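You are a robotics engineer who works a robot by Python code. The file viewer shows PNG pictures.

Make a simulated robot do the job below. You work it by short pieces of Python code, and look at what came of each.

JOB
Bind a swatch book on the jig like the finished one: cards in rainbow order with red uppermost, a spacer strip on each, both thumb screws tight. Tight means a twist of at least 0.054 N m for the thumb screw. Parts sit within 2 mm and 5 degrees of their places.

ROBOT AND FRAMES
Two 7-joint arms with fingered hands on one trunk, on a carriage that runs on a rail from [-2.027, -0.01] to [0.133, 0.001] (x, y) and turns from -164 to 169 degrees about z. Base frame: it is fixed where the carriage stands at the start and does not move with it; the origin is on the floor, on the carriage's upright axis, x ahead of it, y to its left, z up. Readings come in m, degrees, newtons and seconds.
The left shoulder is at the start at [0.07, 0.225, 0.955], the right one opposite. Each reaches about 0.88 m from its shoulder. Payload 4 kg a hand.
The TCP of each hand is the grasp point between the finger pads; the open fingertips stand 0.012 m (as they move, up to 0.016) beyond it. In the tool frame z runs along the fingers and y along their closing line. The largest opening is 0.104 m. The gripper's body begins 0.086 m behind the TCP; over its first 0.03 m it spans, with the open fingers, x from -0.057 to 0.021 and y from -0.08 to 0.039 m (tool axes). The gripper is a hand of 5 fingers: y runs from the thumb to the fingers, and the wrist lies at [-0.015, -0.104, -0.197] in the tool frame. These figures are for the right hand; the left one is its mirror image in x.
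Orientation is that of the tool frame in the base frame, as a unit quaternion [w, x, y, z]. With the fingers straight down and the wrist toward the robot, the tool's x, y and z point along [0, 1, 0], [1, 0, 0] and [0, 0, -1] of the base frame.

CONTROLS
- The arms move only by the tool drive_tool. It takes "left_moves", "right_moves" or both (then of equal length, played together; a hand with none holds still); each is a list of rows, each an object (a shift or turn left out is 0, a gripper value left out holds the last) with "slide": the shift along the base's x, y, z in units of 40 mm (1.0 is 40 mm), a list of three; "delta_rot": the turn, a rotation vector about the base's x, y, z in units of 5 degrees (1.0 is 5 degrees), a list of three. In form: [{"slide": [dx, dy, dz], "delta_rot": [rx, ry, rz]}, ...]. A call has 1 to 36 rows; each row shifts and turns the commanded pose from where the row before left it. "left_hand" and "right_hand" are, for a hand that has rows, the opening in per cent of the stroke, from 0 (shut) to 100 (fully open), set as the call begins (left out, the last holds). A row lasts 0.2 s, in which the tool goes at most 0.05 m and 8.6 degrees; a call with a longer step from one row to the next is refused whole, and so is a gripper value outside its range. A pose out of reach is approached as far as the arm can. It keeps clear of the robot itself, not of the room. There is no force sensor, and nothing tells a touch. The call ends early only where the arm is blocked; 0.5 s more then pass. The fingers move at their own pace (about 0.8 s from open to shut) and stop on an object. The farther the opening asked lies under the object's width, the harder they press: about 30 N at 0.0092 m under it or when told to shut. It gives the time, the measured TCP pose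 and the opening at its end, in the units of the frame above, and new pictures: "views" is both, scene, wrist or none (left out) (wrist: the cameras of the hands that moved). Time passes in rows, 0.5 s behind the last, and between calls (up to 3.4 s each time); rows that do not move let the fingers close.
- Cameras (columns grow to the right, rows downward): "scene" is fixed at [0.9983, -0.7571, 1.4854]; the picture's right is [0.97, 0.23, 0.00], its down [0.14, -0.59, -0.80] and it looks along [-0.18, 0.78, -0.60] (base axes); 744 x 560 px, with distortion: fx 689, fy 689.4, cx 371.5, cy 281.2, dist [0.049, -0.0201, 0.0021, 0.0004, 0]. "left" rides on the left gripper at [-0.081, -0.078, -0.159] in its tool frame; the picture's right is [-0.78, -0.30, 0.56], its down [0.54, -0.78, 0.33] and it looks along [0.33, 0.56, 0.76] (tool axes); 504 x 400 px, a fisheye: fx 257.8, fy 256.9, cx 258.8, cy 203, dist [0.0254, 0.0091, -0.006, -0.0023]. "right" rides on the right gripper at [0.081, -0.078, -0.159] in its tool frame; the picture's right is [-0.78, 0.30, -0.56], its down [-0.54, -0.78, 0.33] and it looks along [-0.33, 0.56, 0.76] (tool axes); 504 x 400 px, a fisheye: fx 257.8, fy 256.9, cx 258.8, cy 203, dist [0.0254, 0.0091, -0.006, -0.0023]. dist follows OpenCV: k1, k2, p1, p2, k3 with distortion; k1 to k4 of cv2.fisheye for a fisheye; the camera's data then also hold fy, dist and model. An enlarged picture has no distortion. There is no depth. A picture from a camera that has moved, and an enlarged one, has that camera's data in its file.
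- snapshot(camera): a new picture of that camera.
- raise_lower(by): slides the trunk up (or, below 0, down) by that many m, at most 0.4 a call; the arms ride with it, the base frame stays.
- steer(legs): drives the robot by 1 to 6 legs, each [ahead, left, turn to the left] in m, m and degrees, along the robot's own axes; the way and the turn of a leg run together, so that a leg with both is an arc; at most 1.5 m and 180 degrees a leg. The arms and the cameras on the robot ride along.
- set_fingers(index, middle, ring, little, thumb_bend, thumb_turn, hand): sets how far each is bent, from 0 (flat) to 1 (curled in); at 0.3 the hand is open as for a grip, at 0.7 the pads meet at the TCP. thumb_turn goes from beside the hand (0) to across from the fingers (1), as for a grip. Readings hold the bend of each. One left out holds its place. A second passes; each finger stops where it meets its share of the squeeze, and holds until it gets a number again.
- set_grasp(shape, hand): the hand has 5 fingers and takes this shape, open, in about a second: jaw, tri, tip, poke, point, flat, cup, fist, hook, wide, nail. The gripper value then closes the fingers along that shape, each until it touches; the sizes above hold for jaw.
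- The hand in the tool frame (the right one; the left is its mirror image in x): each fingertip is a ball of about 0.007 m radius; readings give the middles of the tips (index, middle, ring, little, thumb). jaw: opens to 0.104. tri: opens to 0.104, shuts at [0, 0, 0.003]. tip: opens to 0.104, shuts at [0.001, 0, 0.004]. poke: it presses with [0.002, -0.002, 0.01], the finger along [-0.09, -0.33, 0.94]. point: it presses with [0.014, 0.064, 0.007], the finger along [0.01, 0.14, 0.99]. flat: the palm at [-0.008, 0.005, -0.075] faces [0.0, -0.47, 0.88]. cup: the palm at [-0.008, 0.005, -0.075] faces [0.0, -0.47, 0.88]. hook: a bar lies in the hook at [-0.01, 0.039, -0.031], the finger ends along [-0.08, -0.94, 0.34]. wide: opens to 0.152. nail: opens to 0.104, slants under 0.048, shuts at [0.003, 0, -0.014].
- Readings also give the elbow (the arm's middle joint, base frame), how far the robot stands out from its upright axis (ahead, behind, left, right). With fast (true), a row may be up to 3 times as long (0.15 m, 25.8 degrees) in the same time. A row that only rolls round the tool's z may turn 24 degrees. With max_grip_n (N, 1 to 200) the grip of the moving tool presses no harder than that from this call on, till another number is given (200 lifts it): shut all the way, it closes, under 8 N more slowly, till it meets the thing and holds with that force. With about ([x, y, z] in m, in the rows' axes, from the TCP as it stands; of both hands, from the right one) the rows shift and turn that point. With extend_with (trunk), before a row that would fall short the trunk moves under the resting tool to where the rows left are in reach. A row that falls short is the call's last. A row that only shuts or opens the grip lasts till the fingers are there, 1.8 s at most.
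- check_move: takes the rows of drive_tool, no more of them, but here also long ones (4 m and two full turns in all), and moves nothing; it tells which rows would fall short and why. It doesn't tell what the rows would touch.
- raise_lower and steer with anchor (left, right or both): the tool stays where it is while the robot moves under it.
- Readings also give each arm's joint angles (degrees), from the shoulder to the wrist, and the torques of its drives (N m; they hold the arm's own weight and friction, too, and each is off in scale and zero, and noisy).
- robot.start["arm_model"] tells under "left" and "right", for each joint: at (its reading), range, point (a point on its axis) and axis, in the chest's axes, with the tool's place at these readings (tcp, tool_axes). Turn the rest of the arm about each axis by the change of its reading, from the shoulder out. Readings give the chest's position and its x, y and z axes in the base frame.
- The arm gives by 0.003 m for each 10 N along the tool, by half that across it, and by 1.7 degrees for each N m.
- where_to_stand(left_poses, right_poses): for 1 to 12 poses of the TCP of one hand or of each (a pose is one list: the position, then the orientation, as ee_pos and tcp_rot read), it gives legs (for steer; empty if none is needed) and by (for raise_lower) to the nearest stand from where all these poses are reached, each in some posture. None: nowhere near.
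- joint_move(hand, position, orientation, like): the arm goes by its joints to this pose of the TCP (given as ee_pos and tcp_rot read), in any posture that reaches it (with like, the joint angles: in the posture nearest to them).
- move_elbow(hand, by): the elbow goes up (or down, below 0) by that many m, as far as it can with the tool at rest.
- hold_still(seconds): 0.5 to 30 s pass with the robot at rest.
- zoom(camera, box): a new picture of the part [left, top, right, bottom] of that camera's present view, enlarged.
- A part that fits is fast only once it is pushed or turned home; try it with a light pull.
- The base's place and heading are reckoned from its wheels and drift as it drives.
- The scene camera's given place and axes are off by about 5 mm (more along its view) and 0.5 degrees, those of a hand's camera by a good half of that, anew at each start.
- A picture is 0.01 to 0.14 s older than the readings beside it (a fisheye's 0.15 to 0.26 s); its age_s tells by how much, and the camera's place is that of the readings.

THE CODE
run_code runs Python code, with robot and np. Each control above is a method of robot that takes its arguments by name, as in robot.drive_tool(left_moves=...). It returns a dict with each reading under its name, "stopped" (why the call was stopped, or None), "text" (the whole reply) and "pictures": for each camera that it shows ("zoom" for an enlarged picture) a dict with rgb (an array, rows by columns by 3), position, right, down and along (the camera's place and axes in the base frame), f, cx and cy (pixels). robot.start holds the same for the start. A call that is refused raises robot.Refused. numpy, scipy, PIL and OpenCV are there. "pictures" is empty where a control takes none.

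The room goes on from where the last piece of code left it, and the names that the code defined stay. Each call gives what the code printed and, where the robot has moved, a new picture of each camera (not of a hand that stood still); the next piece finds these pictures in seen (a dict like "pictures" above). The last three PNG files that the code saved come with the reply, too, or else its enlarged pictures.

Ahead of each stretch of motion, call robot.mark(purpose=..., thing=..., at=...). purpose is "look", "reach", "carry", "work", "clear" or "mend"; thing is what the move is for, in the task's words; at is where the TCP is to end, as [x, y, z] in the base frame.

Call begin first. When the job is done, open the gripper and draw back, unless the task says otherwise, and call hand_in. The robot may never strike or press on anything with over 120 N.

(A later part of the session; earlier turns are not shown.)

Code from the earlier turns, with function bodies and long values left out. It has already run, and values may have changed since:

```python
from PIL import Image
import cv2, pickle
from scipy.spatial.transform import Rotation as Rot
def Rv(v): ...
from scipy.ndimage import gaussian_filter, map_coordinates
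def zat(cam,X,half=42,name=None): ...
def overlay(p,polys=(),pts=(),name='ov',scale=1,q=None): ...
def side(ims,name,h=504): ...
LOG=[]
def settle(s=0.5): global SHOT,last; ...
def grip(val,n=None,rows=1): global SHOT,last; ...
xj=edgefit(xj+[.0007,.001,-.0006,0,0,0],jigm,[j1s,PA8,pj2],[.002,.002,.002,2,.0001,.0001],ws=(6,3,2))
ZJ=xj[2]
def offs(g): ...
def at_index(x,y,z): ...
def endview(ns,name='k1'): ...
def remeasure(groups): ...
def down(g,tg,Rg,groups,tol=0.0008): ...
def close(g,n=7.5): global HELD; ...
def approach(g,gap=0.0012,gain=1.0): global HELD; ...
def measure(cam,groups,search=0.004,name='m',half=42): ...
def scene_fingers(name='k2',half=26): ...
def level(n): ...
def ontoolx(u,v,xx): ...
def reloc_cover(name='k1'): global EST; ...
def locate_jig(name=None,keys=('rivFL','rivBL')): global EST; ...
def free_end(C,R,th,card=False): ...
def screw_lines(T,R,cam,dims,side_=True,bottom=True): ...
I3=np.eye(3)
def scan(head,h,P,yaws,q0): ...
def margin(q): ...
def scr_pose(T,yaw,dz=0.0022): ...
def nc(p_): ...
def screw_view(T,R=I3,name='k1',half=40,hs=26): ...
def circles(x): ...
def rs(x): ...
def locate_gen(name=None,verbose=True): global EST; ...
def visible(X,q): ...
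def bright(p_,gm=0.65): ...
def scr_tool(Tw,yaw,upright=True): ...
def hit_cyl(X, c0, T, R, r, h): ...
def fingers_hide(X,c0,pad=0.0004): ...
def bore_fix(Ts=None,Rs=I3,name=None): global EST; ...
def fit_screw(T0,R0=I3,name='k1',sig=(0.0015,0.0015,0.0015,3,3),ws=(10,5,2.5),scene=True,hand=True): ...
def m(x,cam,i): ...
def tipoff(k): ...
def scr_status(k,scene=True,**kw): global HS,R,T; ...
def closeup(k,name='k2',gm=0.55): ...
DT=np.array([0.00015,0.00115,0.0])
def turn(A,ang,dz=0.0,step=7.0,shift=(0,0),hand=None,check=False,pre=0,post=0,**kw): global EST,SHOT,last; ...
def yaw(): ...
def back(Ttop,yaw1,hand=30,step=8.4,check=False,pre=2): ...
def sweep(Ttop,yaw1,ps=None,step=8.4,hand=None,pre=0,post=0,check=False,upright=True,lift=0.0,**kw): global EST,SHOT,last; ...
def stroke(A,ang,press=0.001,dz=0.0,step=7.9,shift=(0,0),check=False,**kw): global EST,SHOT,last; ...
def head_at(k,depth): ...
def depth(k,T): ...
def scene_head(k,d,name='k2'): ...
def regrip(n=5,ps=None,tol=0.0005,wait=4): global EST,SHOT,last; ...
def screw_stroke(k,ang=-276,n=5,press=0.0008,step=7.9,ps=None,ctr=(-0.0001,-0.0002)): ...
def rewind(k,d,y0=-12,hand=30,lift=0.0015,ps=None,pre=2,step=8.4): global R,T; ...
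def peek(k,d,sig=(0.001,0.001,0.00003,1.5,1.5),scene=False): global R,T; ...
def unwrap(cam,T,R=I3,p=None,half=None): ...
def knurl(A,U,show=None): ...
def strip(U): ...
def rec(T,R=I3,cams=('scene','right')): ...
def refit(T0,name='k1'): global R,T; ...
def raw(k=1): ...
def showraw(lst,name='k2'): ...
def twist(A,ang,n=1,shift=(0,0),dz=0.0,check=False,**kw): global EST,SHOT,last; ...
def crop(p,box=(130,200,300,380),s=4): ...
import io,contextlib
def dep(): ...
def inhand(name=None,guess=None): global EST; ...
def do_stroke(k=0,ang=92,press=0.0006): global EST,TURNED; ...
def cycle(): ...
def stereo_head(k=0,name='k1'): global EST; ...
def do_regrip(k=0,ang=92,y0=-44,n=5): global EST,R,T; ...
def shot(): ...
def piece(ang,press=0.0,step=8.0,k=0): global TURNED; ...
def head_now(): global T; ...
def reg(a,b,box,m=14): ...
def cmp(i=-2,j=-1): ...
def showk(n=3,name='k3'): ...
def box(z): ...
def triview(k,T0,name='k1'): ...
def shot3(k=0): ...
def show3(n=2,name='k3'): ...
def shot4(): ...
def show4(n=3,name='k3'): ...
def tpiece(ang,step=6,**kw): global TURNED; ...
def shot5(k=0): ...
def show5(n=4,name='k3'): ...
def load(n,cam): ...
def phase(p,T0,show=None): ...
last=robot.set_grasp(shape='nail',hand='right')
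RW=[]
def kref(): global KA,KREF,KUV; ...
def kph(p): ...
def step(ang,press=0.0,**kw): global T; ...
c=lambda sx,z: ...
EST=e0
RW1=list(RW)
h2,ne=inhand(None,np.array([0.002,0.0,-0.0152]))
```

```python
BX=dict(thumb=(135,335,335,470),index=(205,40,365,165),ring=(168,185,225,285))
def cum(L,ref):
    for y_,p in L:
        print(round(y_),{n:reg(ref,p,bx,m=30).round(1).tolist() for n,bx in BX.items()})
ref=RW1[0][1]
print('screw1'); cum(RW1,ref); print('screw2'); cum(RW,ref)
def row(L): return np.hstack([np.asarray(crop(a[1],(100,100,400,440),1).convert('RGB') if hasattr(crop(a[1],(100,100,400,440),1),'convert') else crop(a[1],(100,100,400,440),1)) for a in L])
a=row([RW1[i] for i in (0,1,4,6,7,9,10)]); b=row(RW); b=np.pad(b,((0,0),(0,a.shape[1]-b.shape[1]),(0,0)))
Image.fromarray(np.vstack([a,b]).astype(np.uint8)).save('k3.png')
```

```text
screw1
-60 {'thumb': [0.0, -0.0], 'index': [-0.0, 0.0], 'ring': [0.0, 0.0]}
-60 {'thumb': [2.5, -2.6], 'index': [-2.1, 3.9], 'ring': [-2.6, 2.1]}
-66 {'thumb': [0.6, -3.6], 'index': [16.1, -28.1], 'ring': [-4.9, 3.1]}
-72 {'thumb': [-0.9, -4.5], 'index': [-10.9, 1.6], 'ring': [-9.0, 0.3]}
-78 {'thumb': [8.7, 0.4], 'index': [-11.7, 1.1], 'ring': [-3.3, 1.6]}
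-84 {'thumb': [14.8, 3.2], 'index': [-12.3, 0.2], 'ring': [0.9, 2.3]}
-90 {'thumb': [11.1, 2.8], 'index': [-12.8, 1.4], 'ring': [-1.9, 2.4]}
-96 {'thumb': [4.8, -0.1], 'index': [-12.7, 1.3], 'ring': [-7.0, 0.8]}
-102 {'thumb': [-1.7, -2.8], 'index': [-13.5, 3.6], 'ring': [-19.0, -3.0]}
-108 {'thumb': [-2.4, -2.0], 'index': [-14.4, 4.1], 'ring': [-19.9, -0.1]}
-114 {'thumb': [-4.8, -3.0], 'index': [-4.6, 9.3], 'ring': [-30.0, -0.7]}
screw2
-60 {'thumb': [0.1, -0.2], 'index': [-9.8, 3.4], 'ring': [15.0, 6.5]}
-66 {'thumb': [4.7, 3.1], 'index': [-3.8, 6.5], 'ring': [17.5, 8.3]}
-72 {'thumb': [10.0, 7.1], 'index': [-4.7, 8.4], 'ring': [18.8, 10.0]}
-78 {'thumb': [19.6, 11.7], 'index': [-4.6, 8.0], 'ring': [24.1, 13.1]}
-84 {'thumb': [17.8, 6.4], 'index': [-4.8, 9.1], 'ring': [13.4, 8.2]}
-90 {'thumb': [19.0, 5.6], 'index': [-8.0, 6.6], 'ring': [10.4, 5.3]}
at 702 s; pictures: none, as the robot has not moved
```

```python
step(6)
cum(RW[-2:],ref)
showk(3)
p=robot.snapshot(camera='right')['pictures']['right']; Image.fromarray(p['rgb']).resize((1008,800),Image.BICUBIC).save('k1.png')
print(last['right_tcp_rot'],last['right_ee_pos'],EST[0]+EST[1]@DT)
```

```text
t 703.5 yaw -96.0 w 0.0083 lag phase (np.float64(1.9), np.float64(0.67), [-11.2, -1.8]) tq [-0.14, 0.78, 0.36]
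  px {'thumb': [2.4, 2.3], 'index': [-0.3, 0.0], 'ring': [-6.9, 0.3], 'rim': [-7.3, -5.9]}
-90 {'thumb': [19.0, 5.6], 'index': [-8.0, 6.6], 'ring': [10.4, 5.3]}
-96 {'thumb': [21.2, 8.0], 'index': [-8.4, 7.0], 'ring': [3.6, 4.8]}
[0.004, 0.999, -0.049, 0.0] [0.831, 0.0308, 0.8492] [0.8301 0.0305 0.8489]
at 704 s; pictures: scene, right, k3.png, k1.png
```

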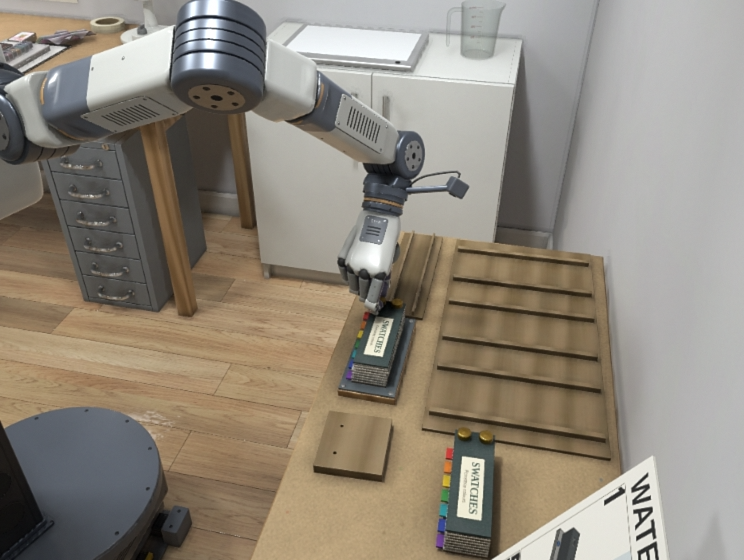

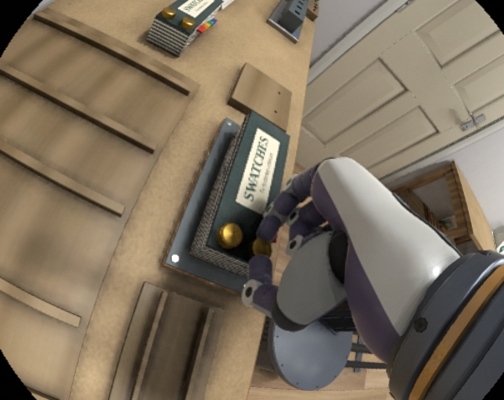

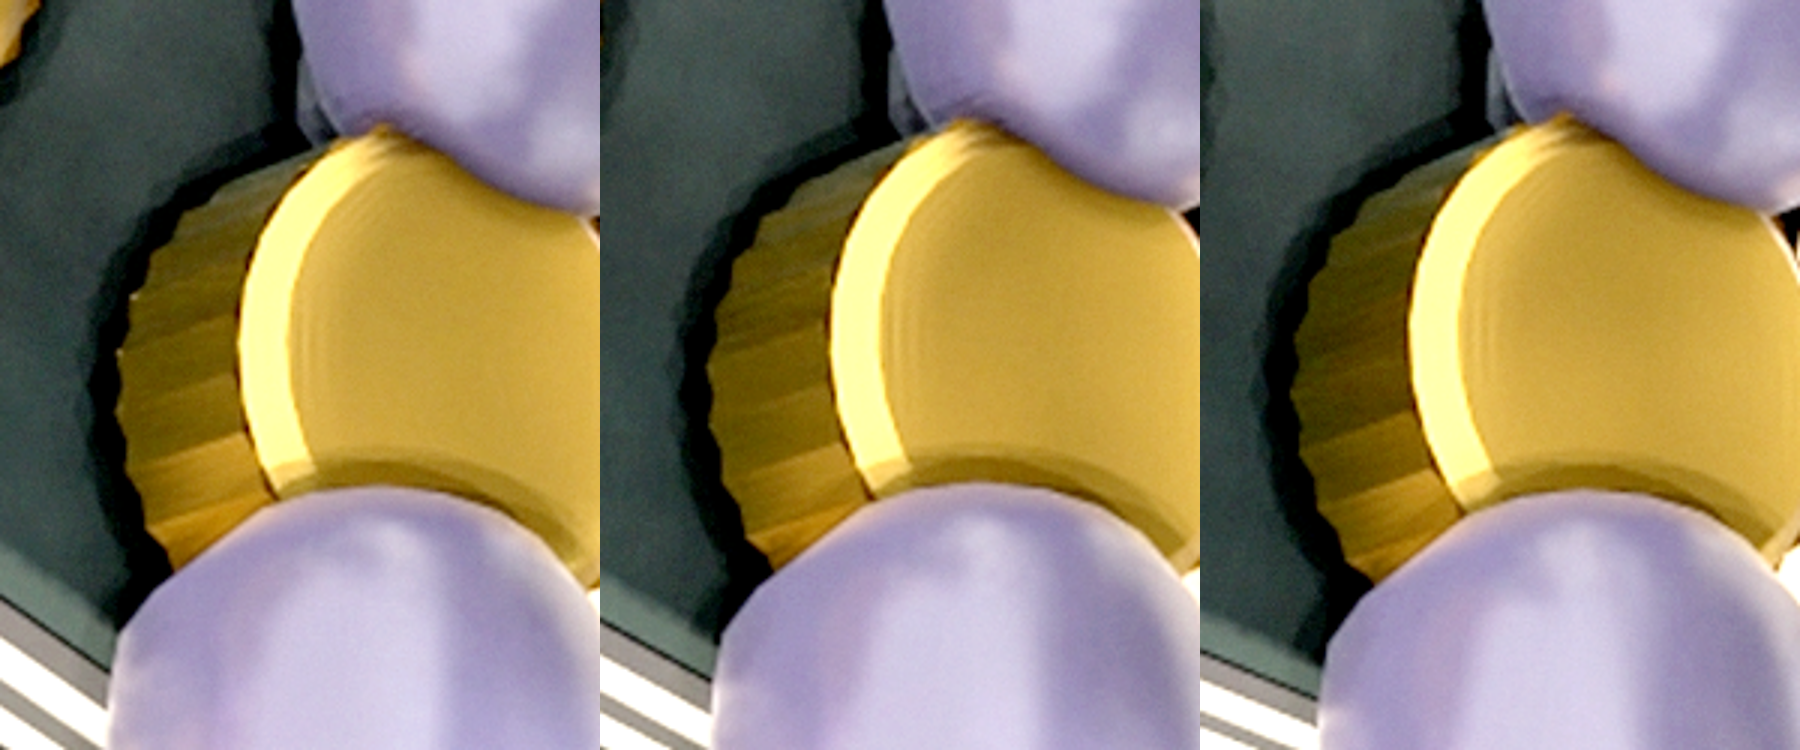

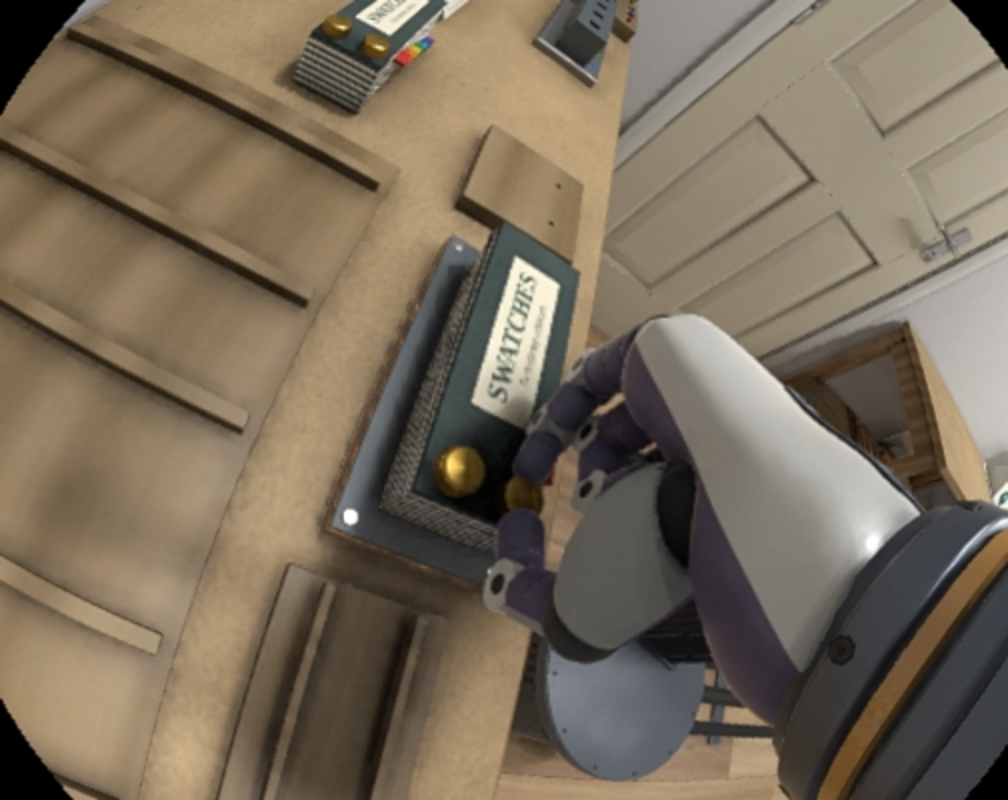

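```python
print(robot.snapshot(camera='right').keys())
FE=[((470,122),None,2.0),((385,80),None,1.9),((172,35),0.835,None),((188,88),0.81,None),((178,256),0.816,None),((236,112),0.812,None),((78,318),0.81,None),((292,30),0.81,None),((345,368),0.1,None),((452,168),None,1.8),((150,300),0.81,None),((120,205),0.81,None),((320,128),None,2.0)]
def feats(FE,hb=24):
    return [robot.zoom(camera='right',box=[u-hb,v-hb,u+hb,v+hb])['pictures']['zoom'] for (u,v),_,_ in FE]
FA=feats(FE); FA2=feats(FE)
def ecc(a,b):
    g=lambda p: gaussian_filter(np.sqrt(p['rgb'].astype(np.float32).mean(2)+4),1.5)
    A_,B_=g(a),g(b); W=np.eye(2,3,dtype=np.float32); m=np.zeros(A_.shape,np.uint8); m[40:-40,40:-40]=1
    cc,W=cv2.findTransformECC(A_,B_,W,cv2.MOTION_EUCLIDEAN,(3,100,1e-6),m,1)
    c_=np.array([a['cx'],a['cy'],1.]); return W@c_-c_[:2],cc
def dpose(FE,F0,F1,show=True):
    P0=np.array(last['right_ee_pos']); rows=[];y=[]
    for (uv,z,dist),a,b in zip(FE,F0,F1):
        s,cc=ecc(a,b); al=np.array(a['along']); pos=np.array(a['position']); d=dist if dist else (z-pos[2])/al[2]; X=pos+d*al
        for ax,sv in zip((a['right'],a['down']),s):
            ax=np.array(ax); rows.append(np.r_[-ax,-np.cross(X-P0,ax)]*a['f']/d); y.append(sv)
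        if show: print(uv,round(d,2),s.round(2),round(cc,4))
    A_=np.array(rows); y=np.array(y); x=np.linalg.lstsq(A_,y,rcond=None)[0]; r=y-A_@x; cov=np.linalg.inv(A_.T@A_)*(r@r/(len(y)-6))
    print('shift mm',(x[:3]*1e3).round(3),'rot deg',np.degrees(x[3:]).round(4),'sd',(np.sqrt(np.diag(cov))[:3]*1e3).round(3),np.degrees(np.sqrt(np.diag(cov))[3:]).round(4),'rms',r.std().round(2)); return x
dpose(FE,FA,FA2)
Image.fromarray(np.vstack([np.hstack([a['rgb'][::2,::2] for a in (FA+FA[:1])[i*7:i*7+7]]) for i in range(2)])).save('k1.png')
```

```text
dict_keys(['stopped', 'text', 'taken', 'pictures'])
(470, 122) 2.0 [-0.01 -0.04] 1.0
(385, 80) 1.9 [-0.06 -0.06] 0.9999
(172, 35) 0.23 [-0.01  0.01] 1.0
(188, 88) 0.26 [ 0.02 -0.02] 1.0
(178, 256) 0.25 [0.02 0.02] 0.9995
(236, 112) 0.26 [ 0.02 -0.01] 1.0
(78, 318) 0.26 [0.   0.01] 0.9999
(292, 30) 0.26 [-0.11 -0.02] 1.0
(345, 368) 1.2 [-0.01 -0.  ] 1.0
(452, 168) 1.8 [-0.    0.01] 1.0
(150, 300) 0.26 [-0.01 -0.01] 1.0
(120, 205) 0.26 [-0.   0.1] 0.9999
(320, 128) 2.0 [-0.02 -0.03] 0.9998
code321:19: RuntimeWarning: invalid value encountered in sqrt
  print('shift mm',(x[:3]*1e3).round(3),'rot deg',np.degrees(x[3:]).round(4),'sd',(np.sqrt(np.diag(cov))[:3]*1e3).round(3),np.degrees(np.sqrt(np.diag(cov))[3:]).round(4),'rms',r.std().round(2)); return x
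shift mm [ 0.001 -0.002  0.001] rot deg [ 0.0005  0.001  -0.0009] sd [nan nan nan] [25839.7927 34967.5465 50355.662 ] rms 0.03
at 704 s; pictures: k1.png
```

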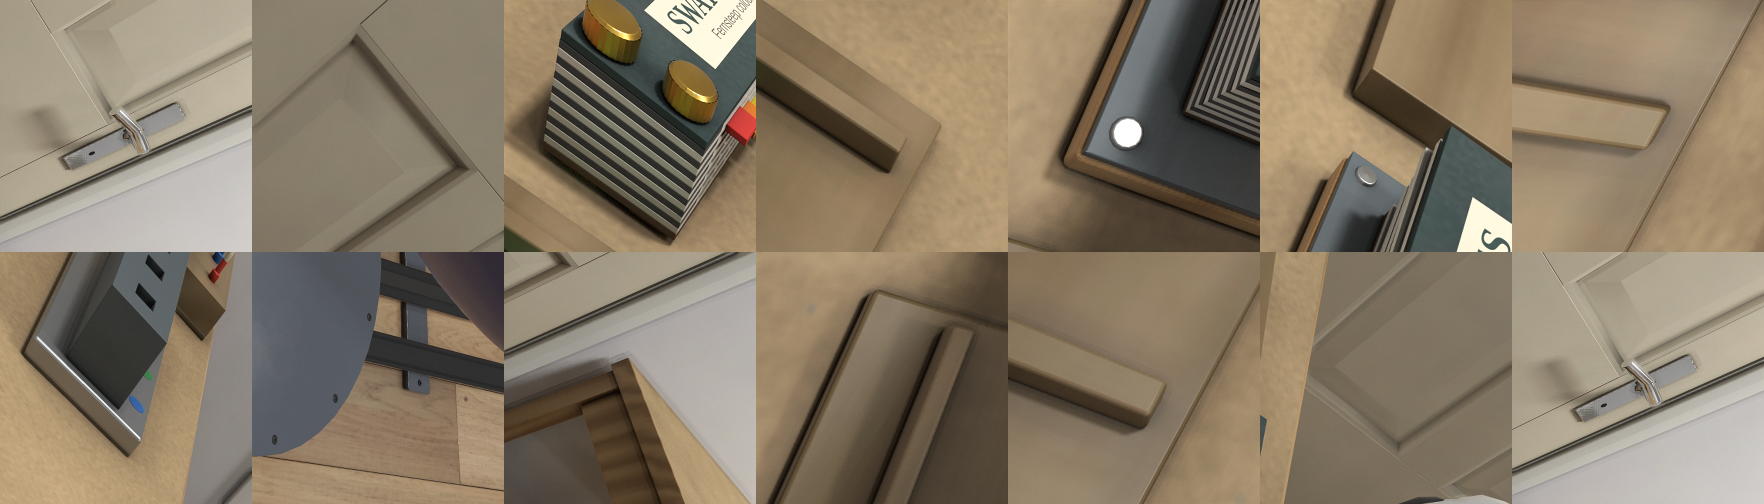

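```python
def ecc(a,b):
    g=lambda p: gaussian_filter(np.sqrt(p['rgb'].astype(np.float32).mean(2)+4),1.5)
    A_,B_=g(a),g(b); W=np.eye(2,3,dtype=np.float32); m=np.zeros(A_.shape,np.uint8); m[40:-40,40:-40]=1
    r=cv2.matchTemplate(B_,A_[60:-60,60:-60],cv2.TM_CCOEFF_NORMED); j,i=np.unravel_index(r.argmax(),r.shape); W[:,2]=[i-60,j-60]
    cc,W=cv2.findTransformECC(A_,B_,W,cv2.MOTION_TRANSLATION,(3,100,1e-6),m,1)
    return W[:,2].astype(float),cc
def dpose(FE,F0,F1,show=True,skip=(),P0=None):
    P0=np.array(last['right_ee_pos']) if P0 is None else P0; rows=[];y=[]
    for n,((uv,z,dist),a,b) in enumerate(zip(FE,F0,F1)):
        if n in skip: continue
        s,cc=ecc(a,b); Rc=np.array([a['right'],a['down'],a['along']]); pos=np.array(a['position']); H,Wd=a['rgb'].shape[:2]
        ray=Rc.T@np.array([(Wd/2-a['cx'])/a['f'],(H/2-a['cy'])/a['f'],1]); ray/=np.linalg.norm(ray); d=dist if dist else (z-pos[2])/ray[2]; X=pos+d*ray
        def pr(x):
            Xc=Rc@(Rv(-x[3:])@(X-P0-x[:3])+P0-pos); return a['f']*Xc[:2]/Xc[2]
        J=np.array([(pr(np.eye(6)[i]*1e-5)-pr(np.zeros(6)))/1e-5 for i in range(6)]).T; w=np.linalg.norm(Rc@ray*[0,0,1])**1.5
        rows+=list(J*w); y+=list(s*w)
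        if show: print(uv,X.round(2),s.round(2),round(cc,4))
    A_=np.array(rows); y=np.array(y); x=np.linalg.lstsq(A_,y,rcond=None)[0]; r=y-A_@x; cov=np.linalg.inv(A_.T@A_)*(r@r/(len(y)-6))
    print('shift mm',(x[:3]*1e3).round(3),'rot deg',np.degrees(x[3:]).round(4),'sd',(np.sqrt(np.diag(cov))[:3]*1e3).round(3),np.degrees(np.sqrt(np.diag(cov))[3:]).round(4),'rms',r.std().round(2)); return x
dpose(FE,FA,FA2,show=False)
tq0=last['right_joint torques']; q0=last['right_joint angles']
robot.mark(purpose='clear',thing='thumb screw',at=[0.831,0.031,0.849])
grip(24); settle()
FB=feats(FE); dpose(FE,FA,FB)
print(tq0,last['right_joint torques']); print(q0,last['right_joint angles'])
shot(); print(kph(RW[-1][1])); cum(RW[-2:],ref); showk(2)
```

```text
shift mm [-0.     0.     0.001] rot deg [ 0.0001  0.0001 -0.    ] sd [0.    0.    0.001] [0.0001 0.0001 0.0001] rms 0.0
t704.9 pos [0.831  0.031  0.8485] err mm [ 0.9 -0.6 -0.4] deg [-0.17 -0.27 -0.05] w 0.0264 stopped None 
 q [-12.2, 115.6, -29.0, 91.6, -74.9, 85.8, -20.9] chest z 1.1068 tips [0.0017, 0.0197, -0.0151] [0.0019, -0.021, -0.0149]
(470, 122) [-0.47 -1.34  1.03] [-4.15 -8.47] 0.9968
(385, 80) [ 0.04 -1.55  0.67] [ -5.2  -10.79] 0.9995
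(172, 35) [ 0.99 -0.16  0.84] [-8.03 -8.09] 0.9917
(188, 88) [ 0.94 -0.12  0.81] [-6.14 -6.19] 0.9997
(178, 256) [0.88 0.05 0.82] [ 0.48 -1.52] 0.9872
(236, 112) [ 0.88 -0.13  0.81] [-2.62 -6.58] 0.9962
(78, 318) [0.93 0.12 0.81] [0.73 6.38] 0.9957
(292, 30) [ 0.84 -0.51  0.81] [ -6.51 -11.09] 0.9988
(345, 368) [-0.32  0.14  0.1 ] [ -0.19 -11.69] 0.9917
(452, 168) [-0.46 -1.03  0.78] [-4.65 -9.8 ] 0.9997
(150, 300) [0.88 0.09 0.81] [3.51 1.64] 0.9965
(120, 205) [0.93 0.03 0.81] [-2.71  1.5 ] 0.9991
(320, 128) [ 0.08 -1.45  0.06] [-3.22 -9.57] 0.9927
shift mm [-0.111  0.169 -0.523] rot deg [ 0.0459  0.0213 -0.3214] sd [0.033 0.04  0.094] [0.0146 0.0165 0.0098] rms 0.51
[7.28, 21.11, 2.74, -1.73, -0.14, 0.78, 0.36] [7.41, 20.53, 3.15, -1.87, -0.23, 0.94, 0.16]
[-12.1, 115.7, -29.1, 91.7, -75.0, 85.7, -21.1] [-12.2, 115.6, -29.0, 91.6, -74.9, 85.8, -20.9]
(np.float64(6.3), np.float64(0.67), [-0.8, -6.2])
-96 {'thumb': [21.2, 8.0], 'index': [-8.4, 7.0], 'ring': [3.6, 4.8]}
-96 {'thumb': [-19.1, 19.5], 'index': [11.1, -22.9], 'ring': [14.3, 0.5]}
at 705 s; pictures: scene, right, k3.png
```

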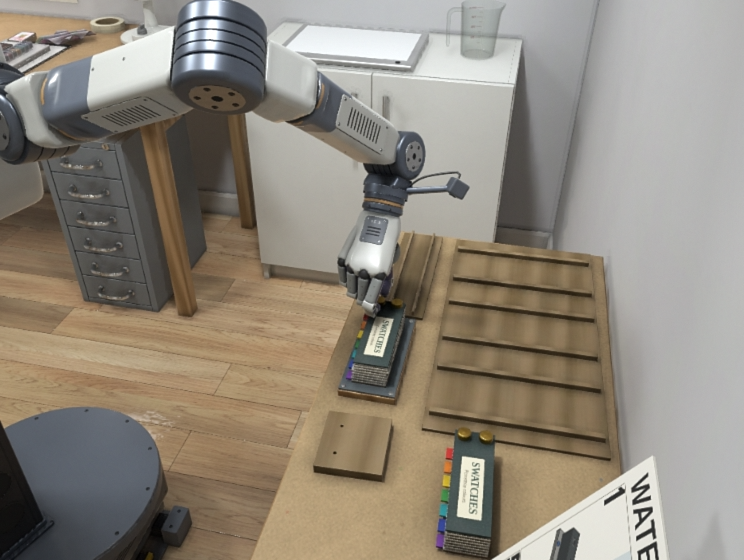

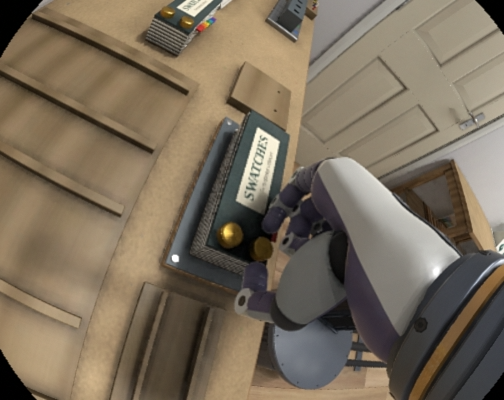

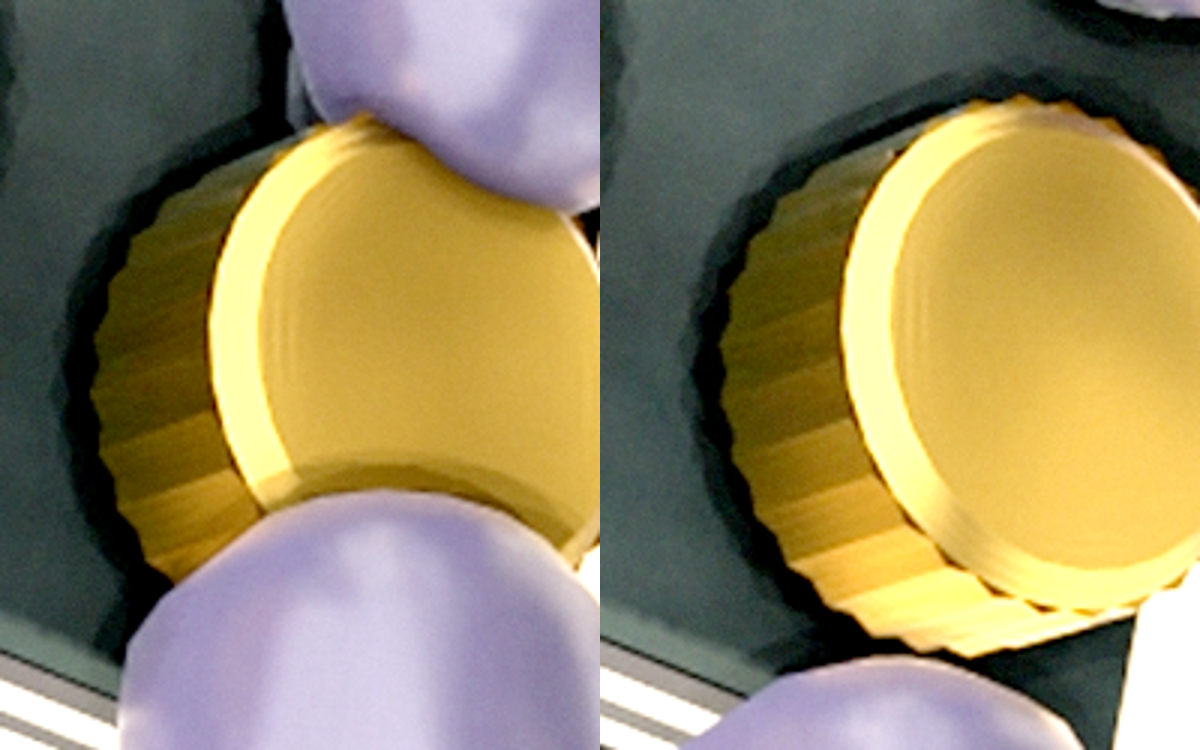

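```python
for tp,tR,r in LOG[-30:]:
    q=r['right_tcp_rot']; Rm=Rot.from_quat([q[1],q[2],q[3],q[0]]).as_matrix(); e=np.degrees(Rot.from_matrix(Rm@tR.T).as_rotvec())
    v=tR[:,1]; print(r['clock'],round(np.degrees(np.arctan2(v[1],v[0])),1),'yaw err',e[2].round(2),'w',r['right_width'],'tq',r['right_joint torques'][4:],'dp',((np.array(r['right_ee_pos'])-tp-tR@DT)*1e3).round(1))
```

```text
638.8 -81.9 yaw err 0.19 w 0.0099 tq [-0.11, 0.84, 0.36] dp [-0.  -0.6  2.2]
640.3 -90.9 yaw err -0.22 w 0.0096 tq [-0.37, 0.61, 0.2] dp [-0.   0.3  0.7]
641.9 -99.9 yaw err 0.29 w 0.0092 tq [-0.01, 0.68, 0.36] dp [ 0.1 -0.5  1. ]
644.9 -78.0 yaw err -0.18 w 0.0277 tq [-0.49, 0.81, 0.11] dp [ 0.7 -0.3  0.9]
647.4 -78.0 yaw err 0.17 w 0.0281 tq [-0.38, 0.89, 0.14] dp [-0.4  0.9  2.1]
649.2 -80.0 yaw err -0.24 w 0.0271 tq [-0.53, 0.9, 0.26] dp [-1.1  1.1  0.3]
652.9 -86.1 yaw err 0.14 w 0.004 tq [-0.27, 1.03, 0.25] dp [-0.6 -0.3 -0.5]
654.0 -92.1 yaw err 0.29 w 0.004 tq [-0.19, 1.07, 0.27] dp [-0.6 -0.2 -0.6]
655.2 -98.1 yaw err 0.09 w 0.0028 tq [0.04, 0.92, 0.16] dp [-0.6 -0.3 -0.2]
656.6 -104.1 yaw err 0.11 w 0.0025 tq [0.29, 1.02, 0.26] dp [-0.2  0.9 -0.7]
658.6 -110.1 yaw err 0.08 w 0.0026 tq [0.19, 0.88, 0.09] dp [-1.5  0.   0.2]
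667.4 -60.0 yaw err -0.09 w 0.0296 tq [-0.37, 0.83, 0.16] dp [-1.1  0.3 -0.5]
671.3 -60.0 yaw err -0.09 w 0.0256 tq [-0.56, 0.8, 0.27] dp [-0.5 -0.2  0.5]
673.1 -60.1 yaw err -0.04 w 0.0256 tq [-0.62, 0.72, 0.27] dp [ 0.2 -1.   0.1]
677.7 -66.0 yaw err 0.06 w 0.01 tq [-0.26, 0.58, 0.08] dp [-1.7 -0.6  1.1]
679.0 -72.0 yaw err -0.13 w 0.0097 tq [-0.16, 0.74, 0.13] dp [-1.6  0.   2.1]
681.6 -78.0 yaw err 0.1 w 0.0096 tq [-0.04, 0.52, 0.2] dp [-1.8  0.2  0.7]
682.7 -84.0 yaw err 0.23 w 0.0096 tq [0.25, 0.67, 0.28] dp [-1.6  0.1  0.7]
683.7 -90.0 yaw err -0.07 w 0.0095 tq [0.21, 0.76, 0.17] dp [-1.3  0.6  1.5]
685.3 -96.0 yaw err 0.2 w 0.0095 tq [-0.05, 0.72, 0.28] dp [-0.9  0.4  1.5]
686.5 -102.0 yaw err 0.11 w 0.0094 tq [0.1, 0.61, 0.27] dp [-1.4 -0.6  1.7]
687.9 -108.0 yaw err -0.02 w 0.0094 tq [-0.21, 0.72, 0.25] dp [-1.4 -0.6  1.8]
689.1 -114.0 yaw err 0.14 w 0.0093 tq [-0.01, 0.64, 0.37] dp [-1.6  0.6  3. ]
692.6 -60.0 yaw err 0.02 w 0.0258 tq [-0.53, 0.77, 0.14] dp [-1.2 -0.7 -0.1]
696.7 -66.0 yaw err 0.14 w 0.0094 tq [-0.1, 0.72, 0.23] dp [0.3 1.  2.1]
698.1 -72.0 yaw err 0.08 w 0.0091 tq [-0.14, 0.78, 0.15] dp [-1.1 -0.4  0.5]
699.2 -78.0 yaw err 0.42 w 0.009 tq [0.17, 0.77, 0.26] dp [-0.5 -0.4  0.4]
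700.3 -84.0 yaw err 0.33 w 0.009 tq [0.53, 0.72, 0.31] dp [-0.2 -0.4  0.4]
701.5 -90.0 yaw err 0.36 w 0.0088 tq [0.28, 0.55, 0.34] dp [ 0.2  0.5 -0.1]
702.8 -96.0 yaw err 0.4 w 0.0084 tq [0.07, 0.82, 0.49] dp [0.9 0.3 0.2]
at 705 s; pictures: none, as the robot has not moved
```

```python
with contextlib.redirect_stdout(io.StringIO()) as f: locate_gen()
print(f.getvalue())
PS2=np.array([0.0012,0.0003,-0.0149])
robot.mark(purpose='reach',thing='thumb screw',at=[0.857,0.031,0.849])
sweep(head_at(1,0.0053),-60,ps=PS2,lift=0.003)
settle()
locate_gen()
T,R_=fit_screw(head_at(1,0.0053),I3,sig=(0.001,0.001,0.001,2,2),name='k1')
print(depth(1,T),'head in tool',(EST[1].T@(T-EST[0])*1e3).round(2))
p2=zat('scene',np.r_[xj[:2],ZJ]+[0,-0.13,0.018],26)
im=overlay(p2,[np.array([c(-1,0),c(1,0),c(1,0.0394),c(-1,0.0394),c(-1,0)])],name='k2')
```

```text
riv 2 corners 2 refine [0.38 0.25 0.34] true-est mm [-0.2  0.1  0.1] [ 0.08 -0.2   0.02] true-read [-1.   0.8  0.6]

ang 36.0 shift [27.41  0.13  0.13] tilt fix [ 0.21 -0.1  -0.  ] end [0.858  0.0302 0.8492]
t706.9 pos [0.8585 0.0307 0.8494] err mm [ 1.2 -0.5  0.2] deg [-0.    0.    0.02] w 0.0257 stopped None 
 q [-5.7, 120.3, -39.1, 101.2, -92.9, 69.1, -41.6] chest z 1.1068 tips [0.0017, 0.0197, -0.0151] [0.0019, -0.021, -0.0149]
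riv 1 corners 1 refine [0.03 0.37 0.66] true-est mm [ 0.5  0.1 -0.3] [ 0.16 -0.06  0.01] true-read [-0.6  0.5 -0.5]
edges [(90, 102), (27, 102)] med 0.74
screw shift [-0.06 -0.02  0.34] top in tool [  0.7    0.12 -15.49] axis lean x,y [-1.1 -0.6]
[-0.06 -0.02 -4.96] head in tool [  0.7    0.12 -15.49]
at 707 s; pictures: scene, right, k1.png, k2.png
```

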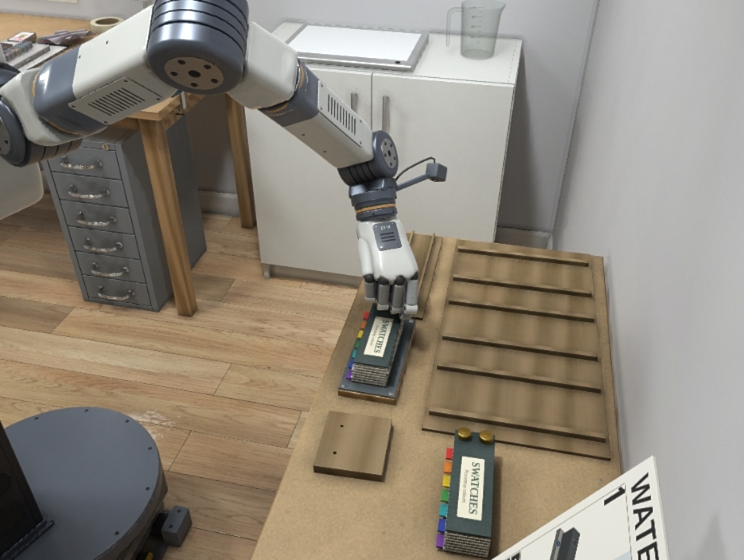

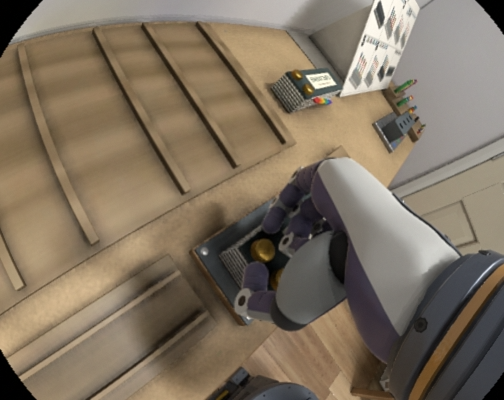

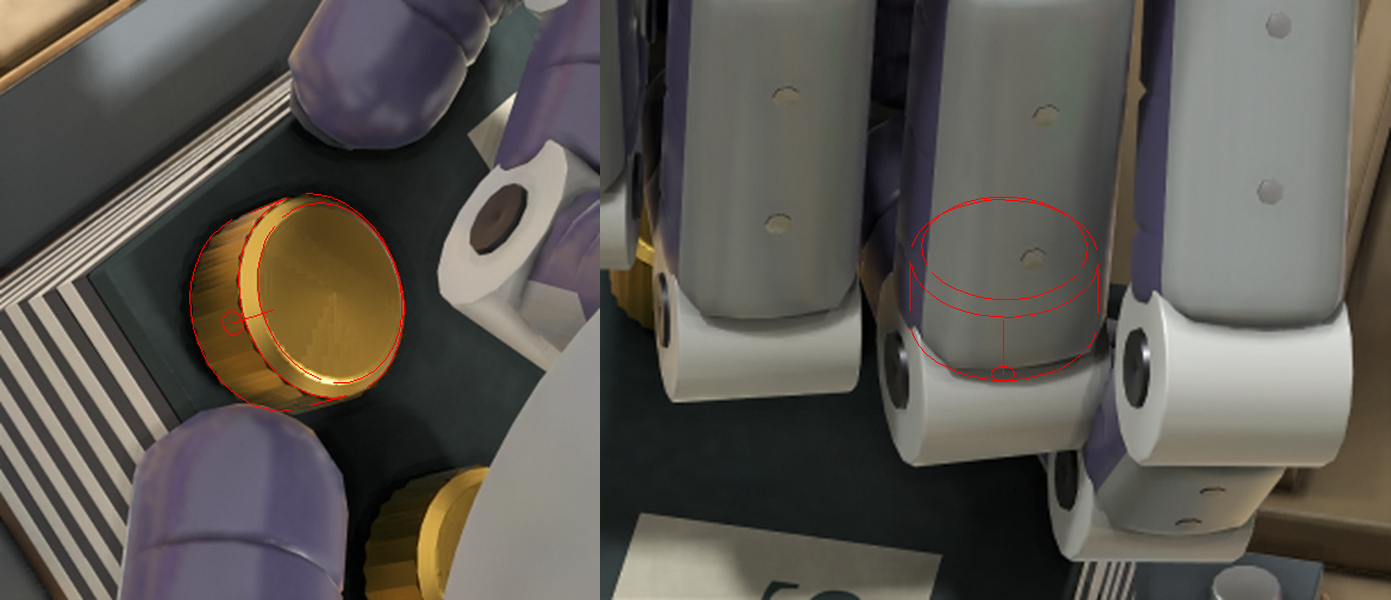

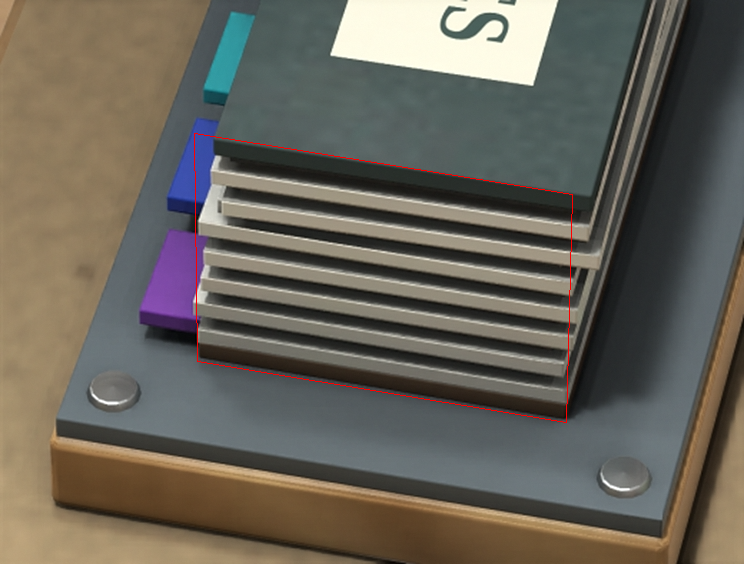

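```python
RW2=list(RW); RW.clear(); KK=1
shot(); print(reg(ref,RW[-1][1],BX['ring'],m=40), reg(RW2[-1][1],RW[-1][1],(168,150,350,345),m=30))
side([crop(a[1],(115,100,365,400),2) for a in (RW2[0],RW2[-1],RW[-1])],'k3',h=600)
```

```text
[26.6967 10.8381] [12.133  10.8009]
at 707 s; pictures: k3.png
```

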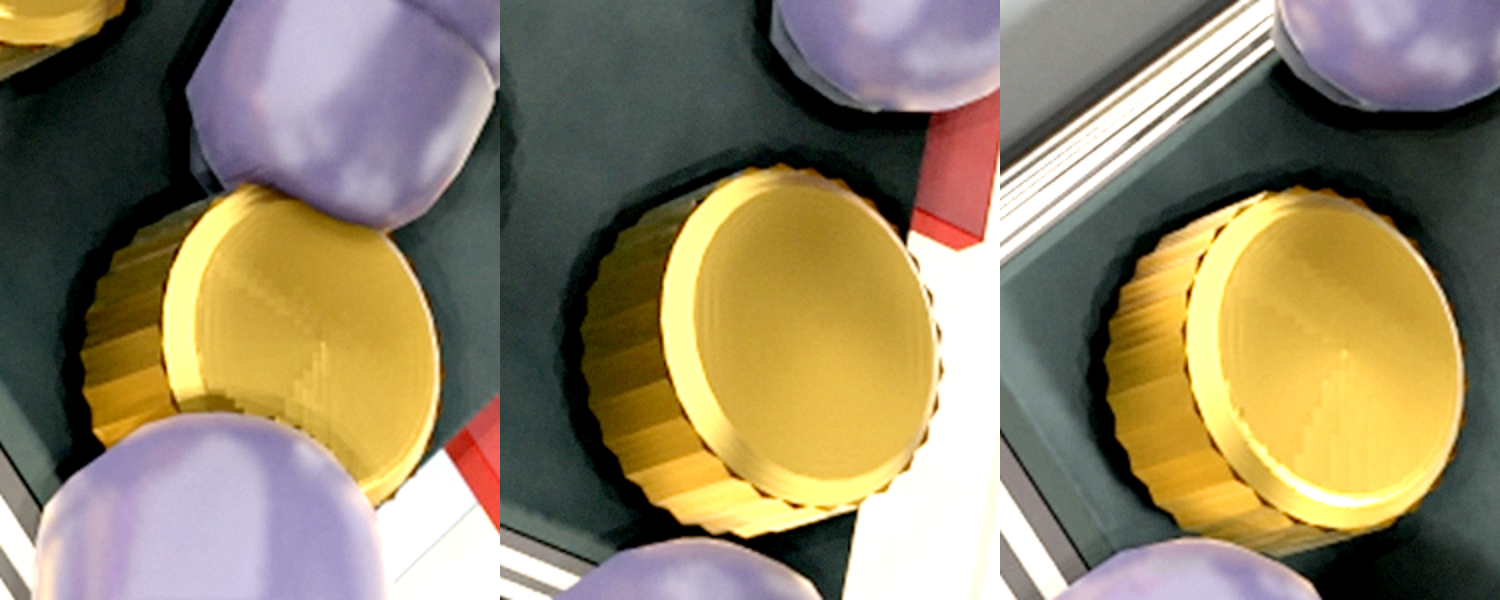

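```python
robot.mark(purpose='work',thing='thumb screw',at=[0.858,0.030,0.849])
regrip(5,ps=np.array([0.0013,0.0003,-0.0153]),tol=0.0003)
grip(0,20)
settle()
shot(); h,ne=inhand(None,np.array([0.002,0.0,-0.0152])); kref(); print((h*1e3).round(2),ne,kph(RW[-1][1])); cum(RW[-1:],ref)
side([crop(a[1],(115,100,365,400),2) for a in (RW2[0],RW2[3],RW[-1])],'k3',h=600)
```

```text
regrip shift [-0.61 -0.15  0.19]
t709.3 pos [0.8573 0.0316 0.85  ] err mm [0.1 0.5 0.9] deg [-0.1  -0.16 -0.1 ] w 0.0105 stopped None 
 q [-5.6, 120.5, -39.2, 101.6, -92.9, 69.1, -41.3] chest z 1.1069 tips [0.0031, 0.0116, -0.0135] [0.0032, -0.0151, -0.0161]
t710.0 pos [0.8573 0.0316 0.8499] err mm [0.1 0.5 0.8] deg [-0.1  -0.16 -0.1 ] w 0.0103 stopped None 
 q [-5.6, 120.5, -39.2, 101.6, -92.9, 69.1, -41.3] chest z 1.1069 tips [0.0031, 0.0116, -0.0135] [0.0021, -0.014, -0.015]
[  1.46  -0.07 -15.07] 57 (np.float64(10.1), np.float64(0.58), [0.0, 0.0])
-60 {'thumb': [4.3, 2.0], 'index': [-3.3, 2.9], 'ring': [17.1, 8.8]}
at 711 s; pictures: scene, right, k3.png
```

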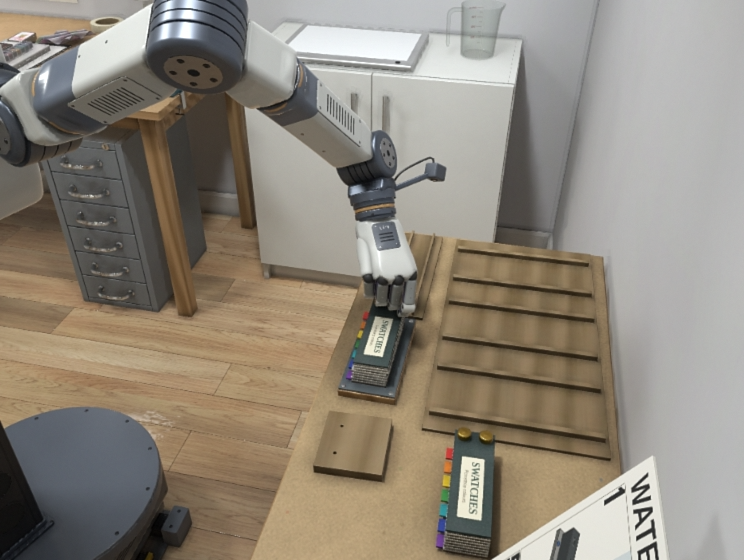

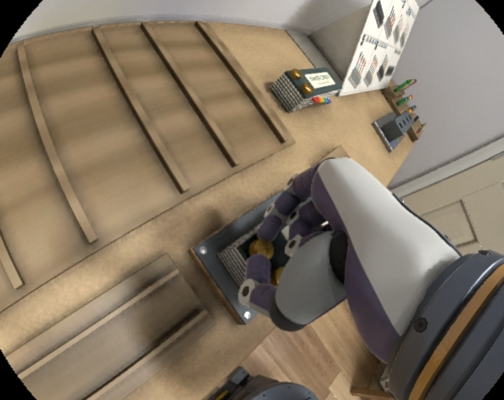

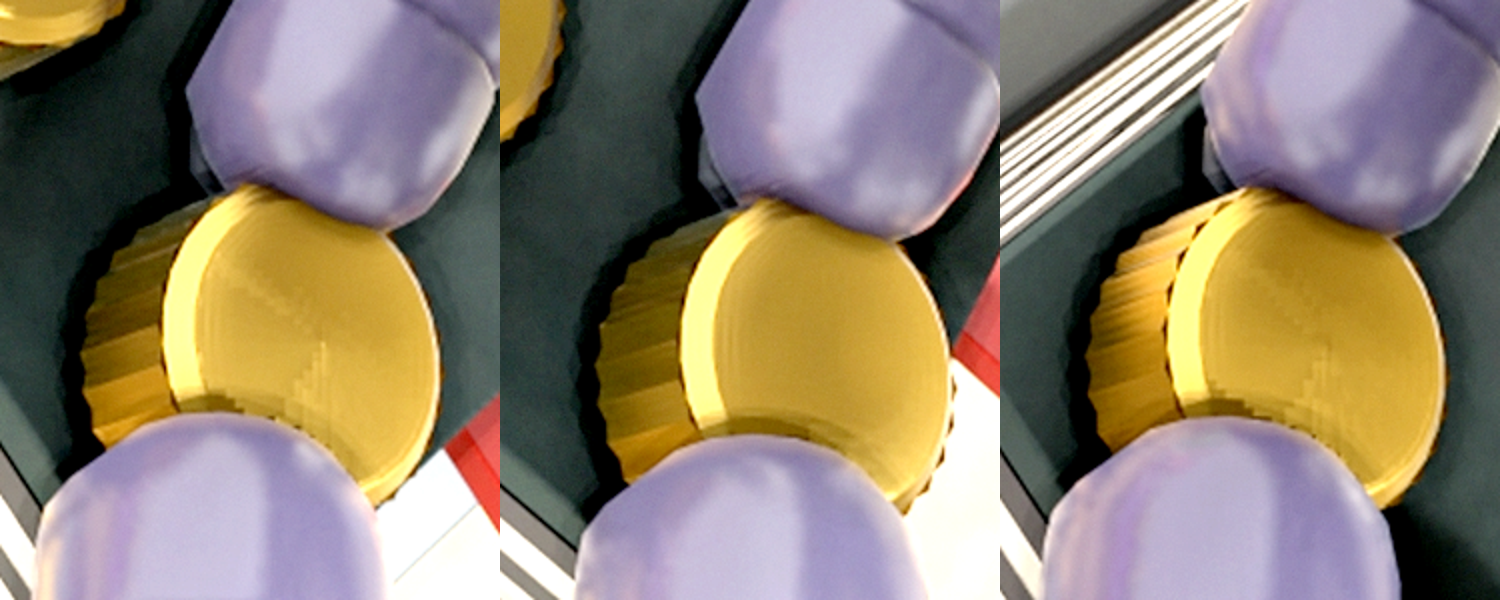

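```python
def yerr():
    q=last['right_tcp_rot']; Rm=Rot.from_quat([q[1],q[2],q[3],q[0]]).as_matrix(); return np.degrees(Rot.from_matrix(Rm@EST[1].T).as_rotvec())[2].round(2)
for i in range(3):
    step(6); print('   yaw lag',yerr())
cum(RW[1:],ref); showk(3)
```

```text
t 712.0 yaw -66.0 w 0.0103 lag phase (np.float64(1.1), np.float64(0.55), [2.1, 0.3]) tq [-0.29, 0.75, 0.16]
  px {'thumb': [5.8, 2.1], 'index': [-8.5, -6.0], 'ring': [2.0, 0.4], 'rim': [1.9, 0.2]}
   yaw lag 0.23
t 713.2 yaw -72.0 w 0.0103 lag phase (np.float64(7.4), np.float64(0.54), [-5.1, -4.6]) tq [-0.46, 0.8, 0.25]
  px {'thumb': [-0.0, -2.4], 'index': [-8.4, -6.8], 'ring': [-7.9, -3.2], 'rim': [-6.9, -6.1]}
   yaw lag 0.18
t 714.9 yaw -78.0 w 0.0104 lag phase (np.float64(0.4), np.float64(0.56), [-17.3, -7.8]) tq [-0.47, 0.51, 0.26]
  px {'thumb': [-4.0, -4.0], 'index': [-12.7, -4.6], 'ring': [-11.9, -3.8], 'rim': [-10.1, -4.6]}
   yaw lag 0.05
-60 {'thumb': [4.3, 2.0], 'index': [-3.3, 2.9], 'ring': [17.1, 8.8]}
-66 {'thumb': [10.2, 4.2], 'index': [-5.1, 2.3], 'ring': [19.6, 7.8]}
-72 {'thumb': [10.1, 1.9], 'index': [-13.1, -3.9], 'ring': [12.0, 4.1]}
-78 {'thumb': [6.1, -2.6], 'index': [-25.6, -8.4], 'ring': [0.1, 0.2]}
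at 715 s; pictures: scene, right, k3.png
```

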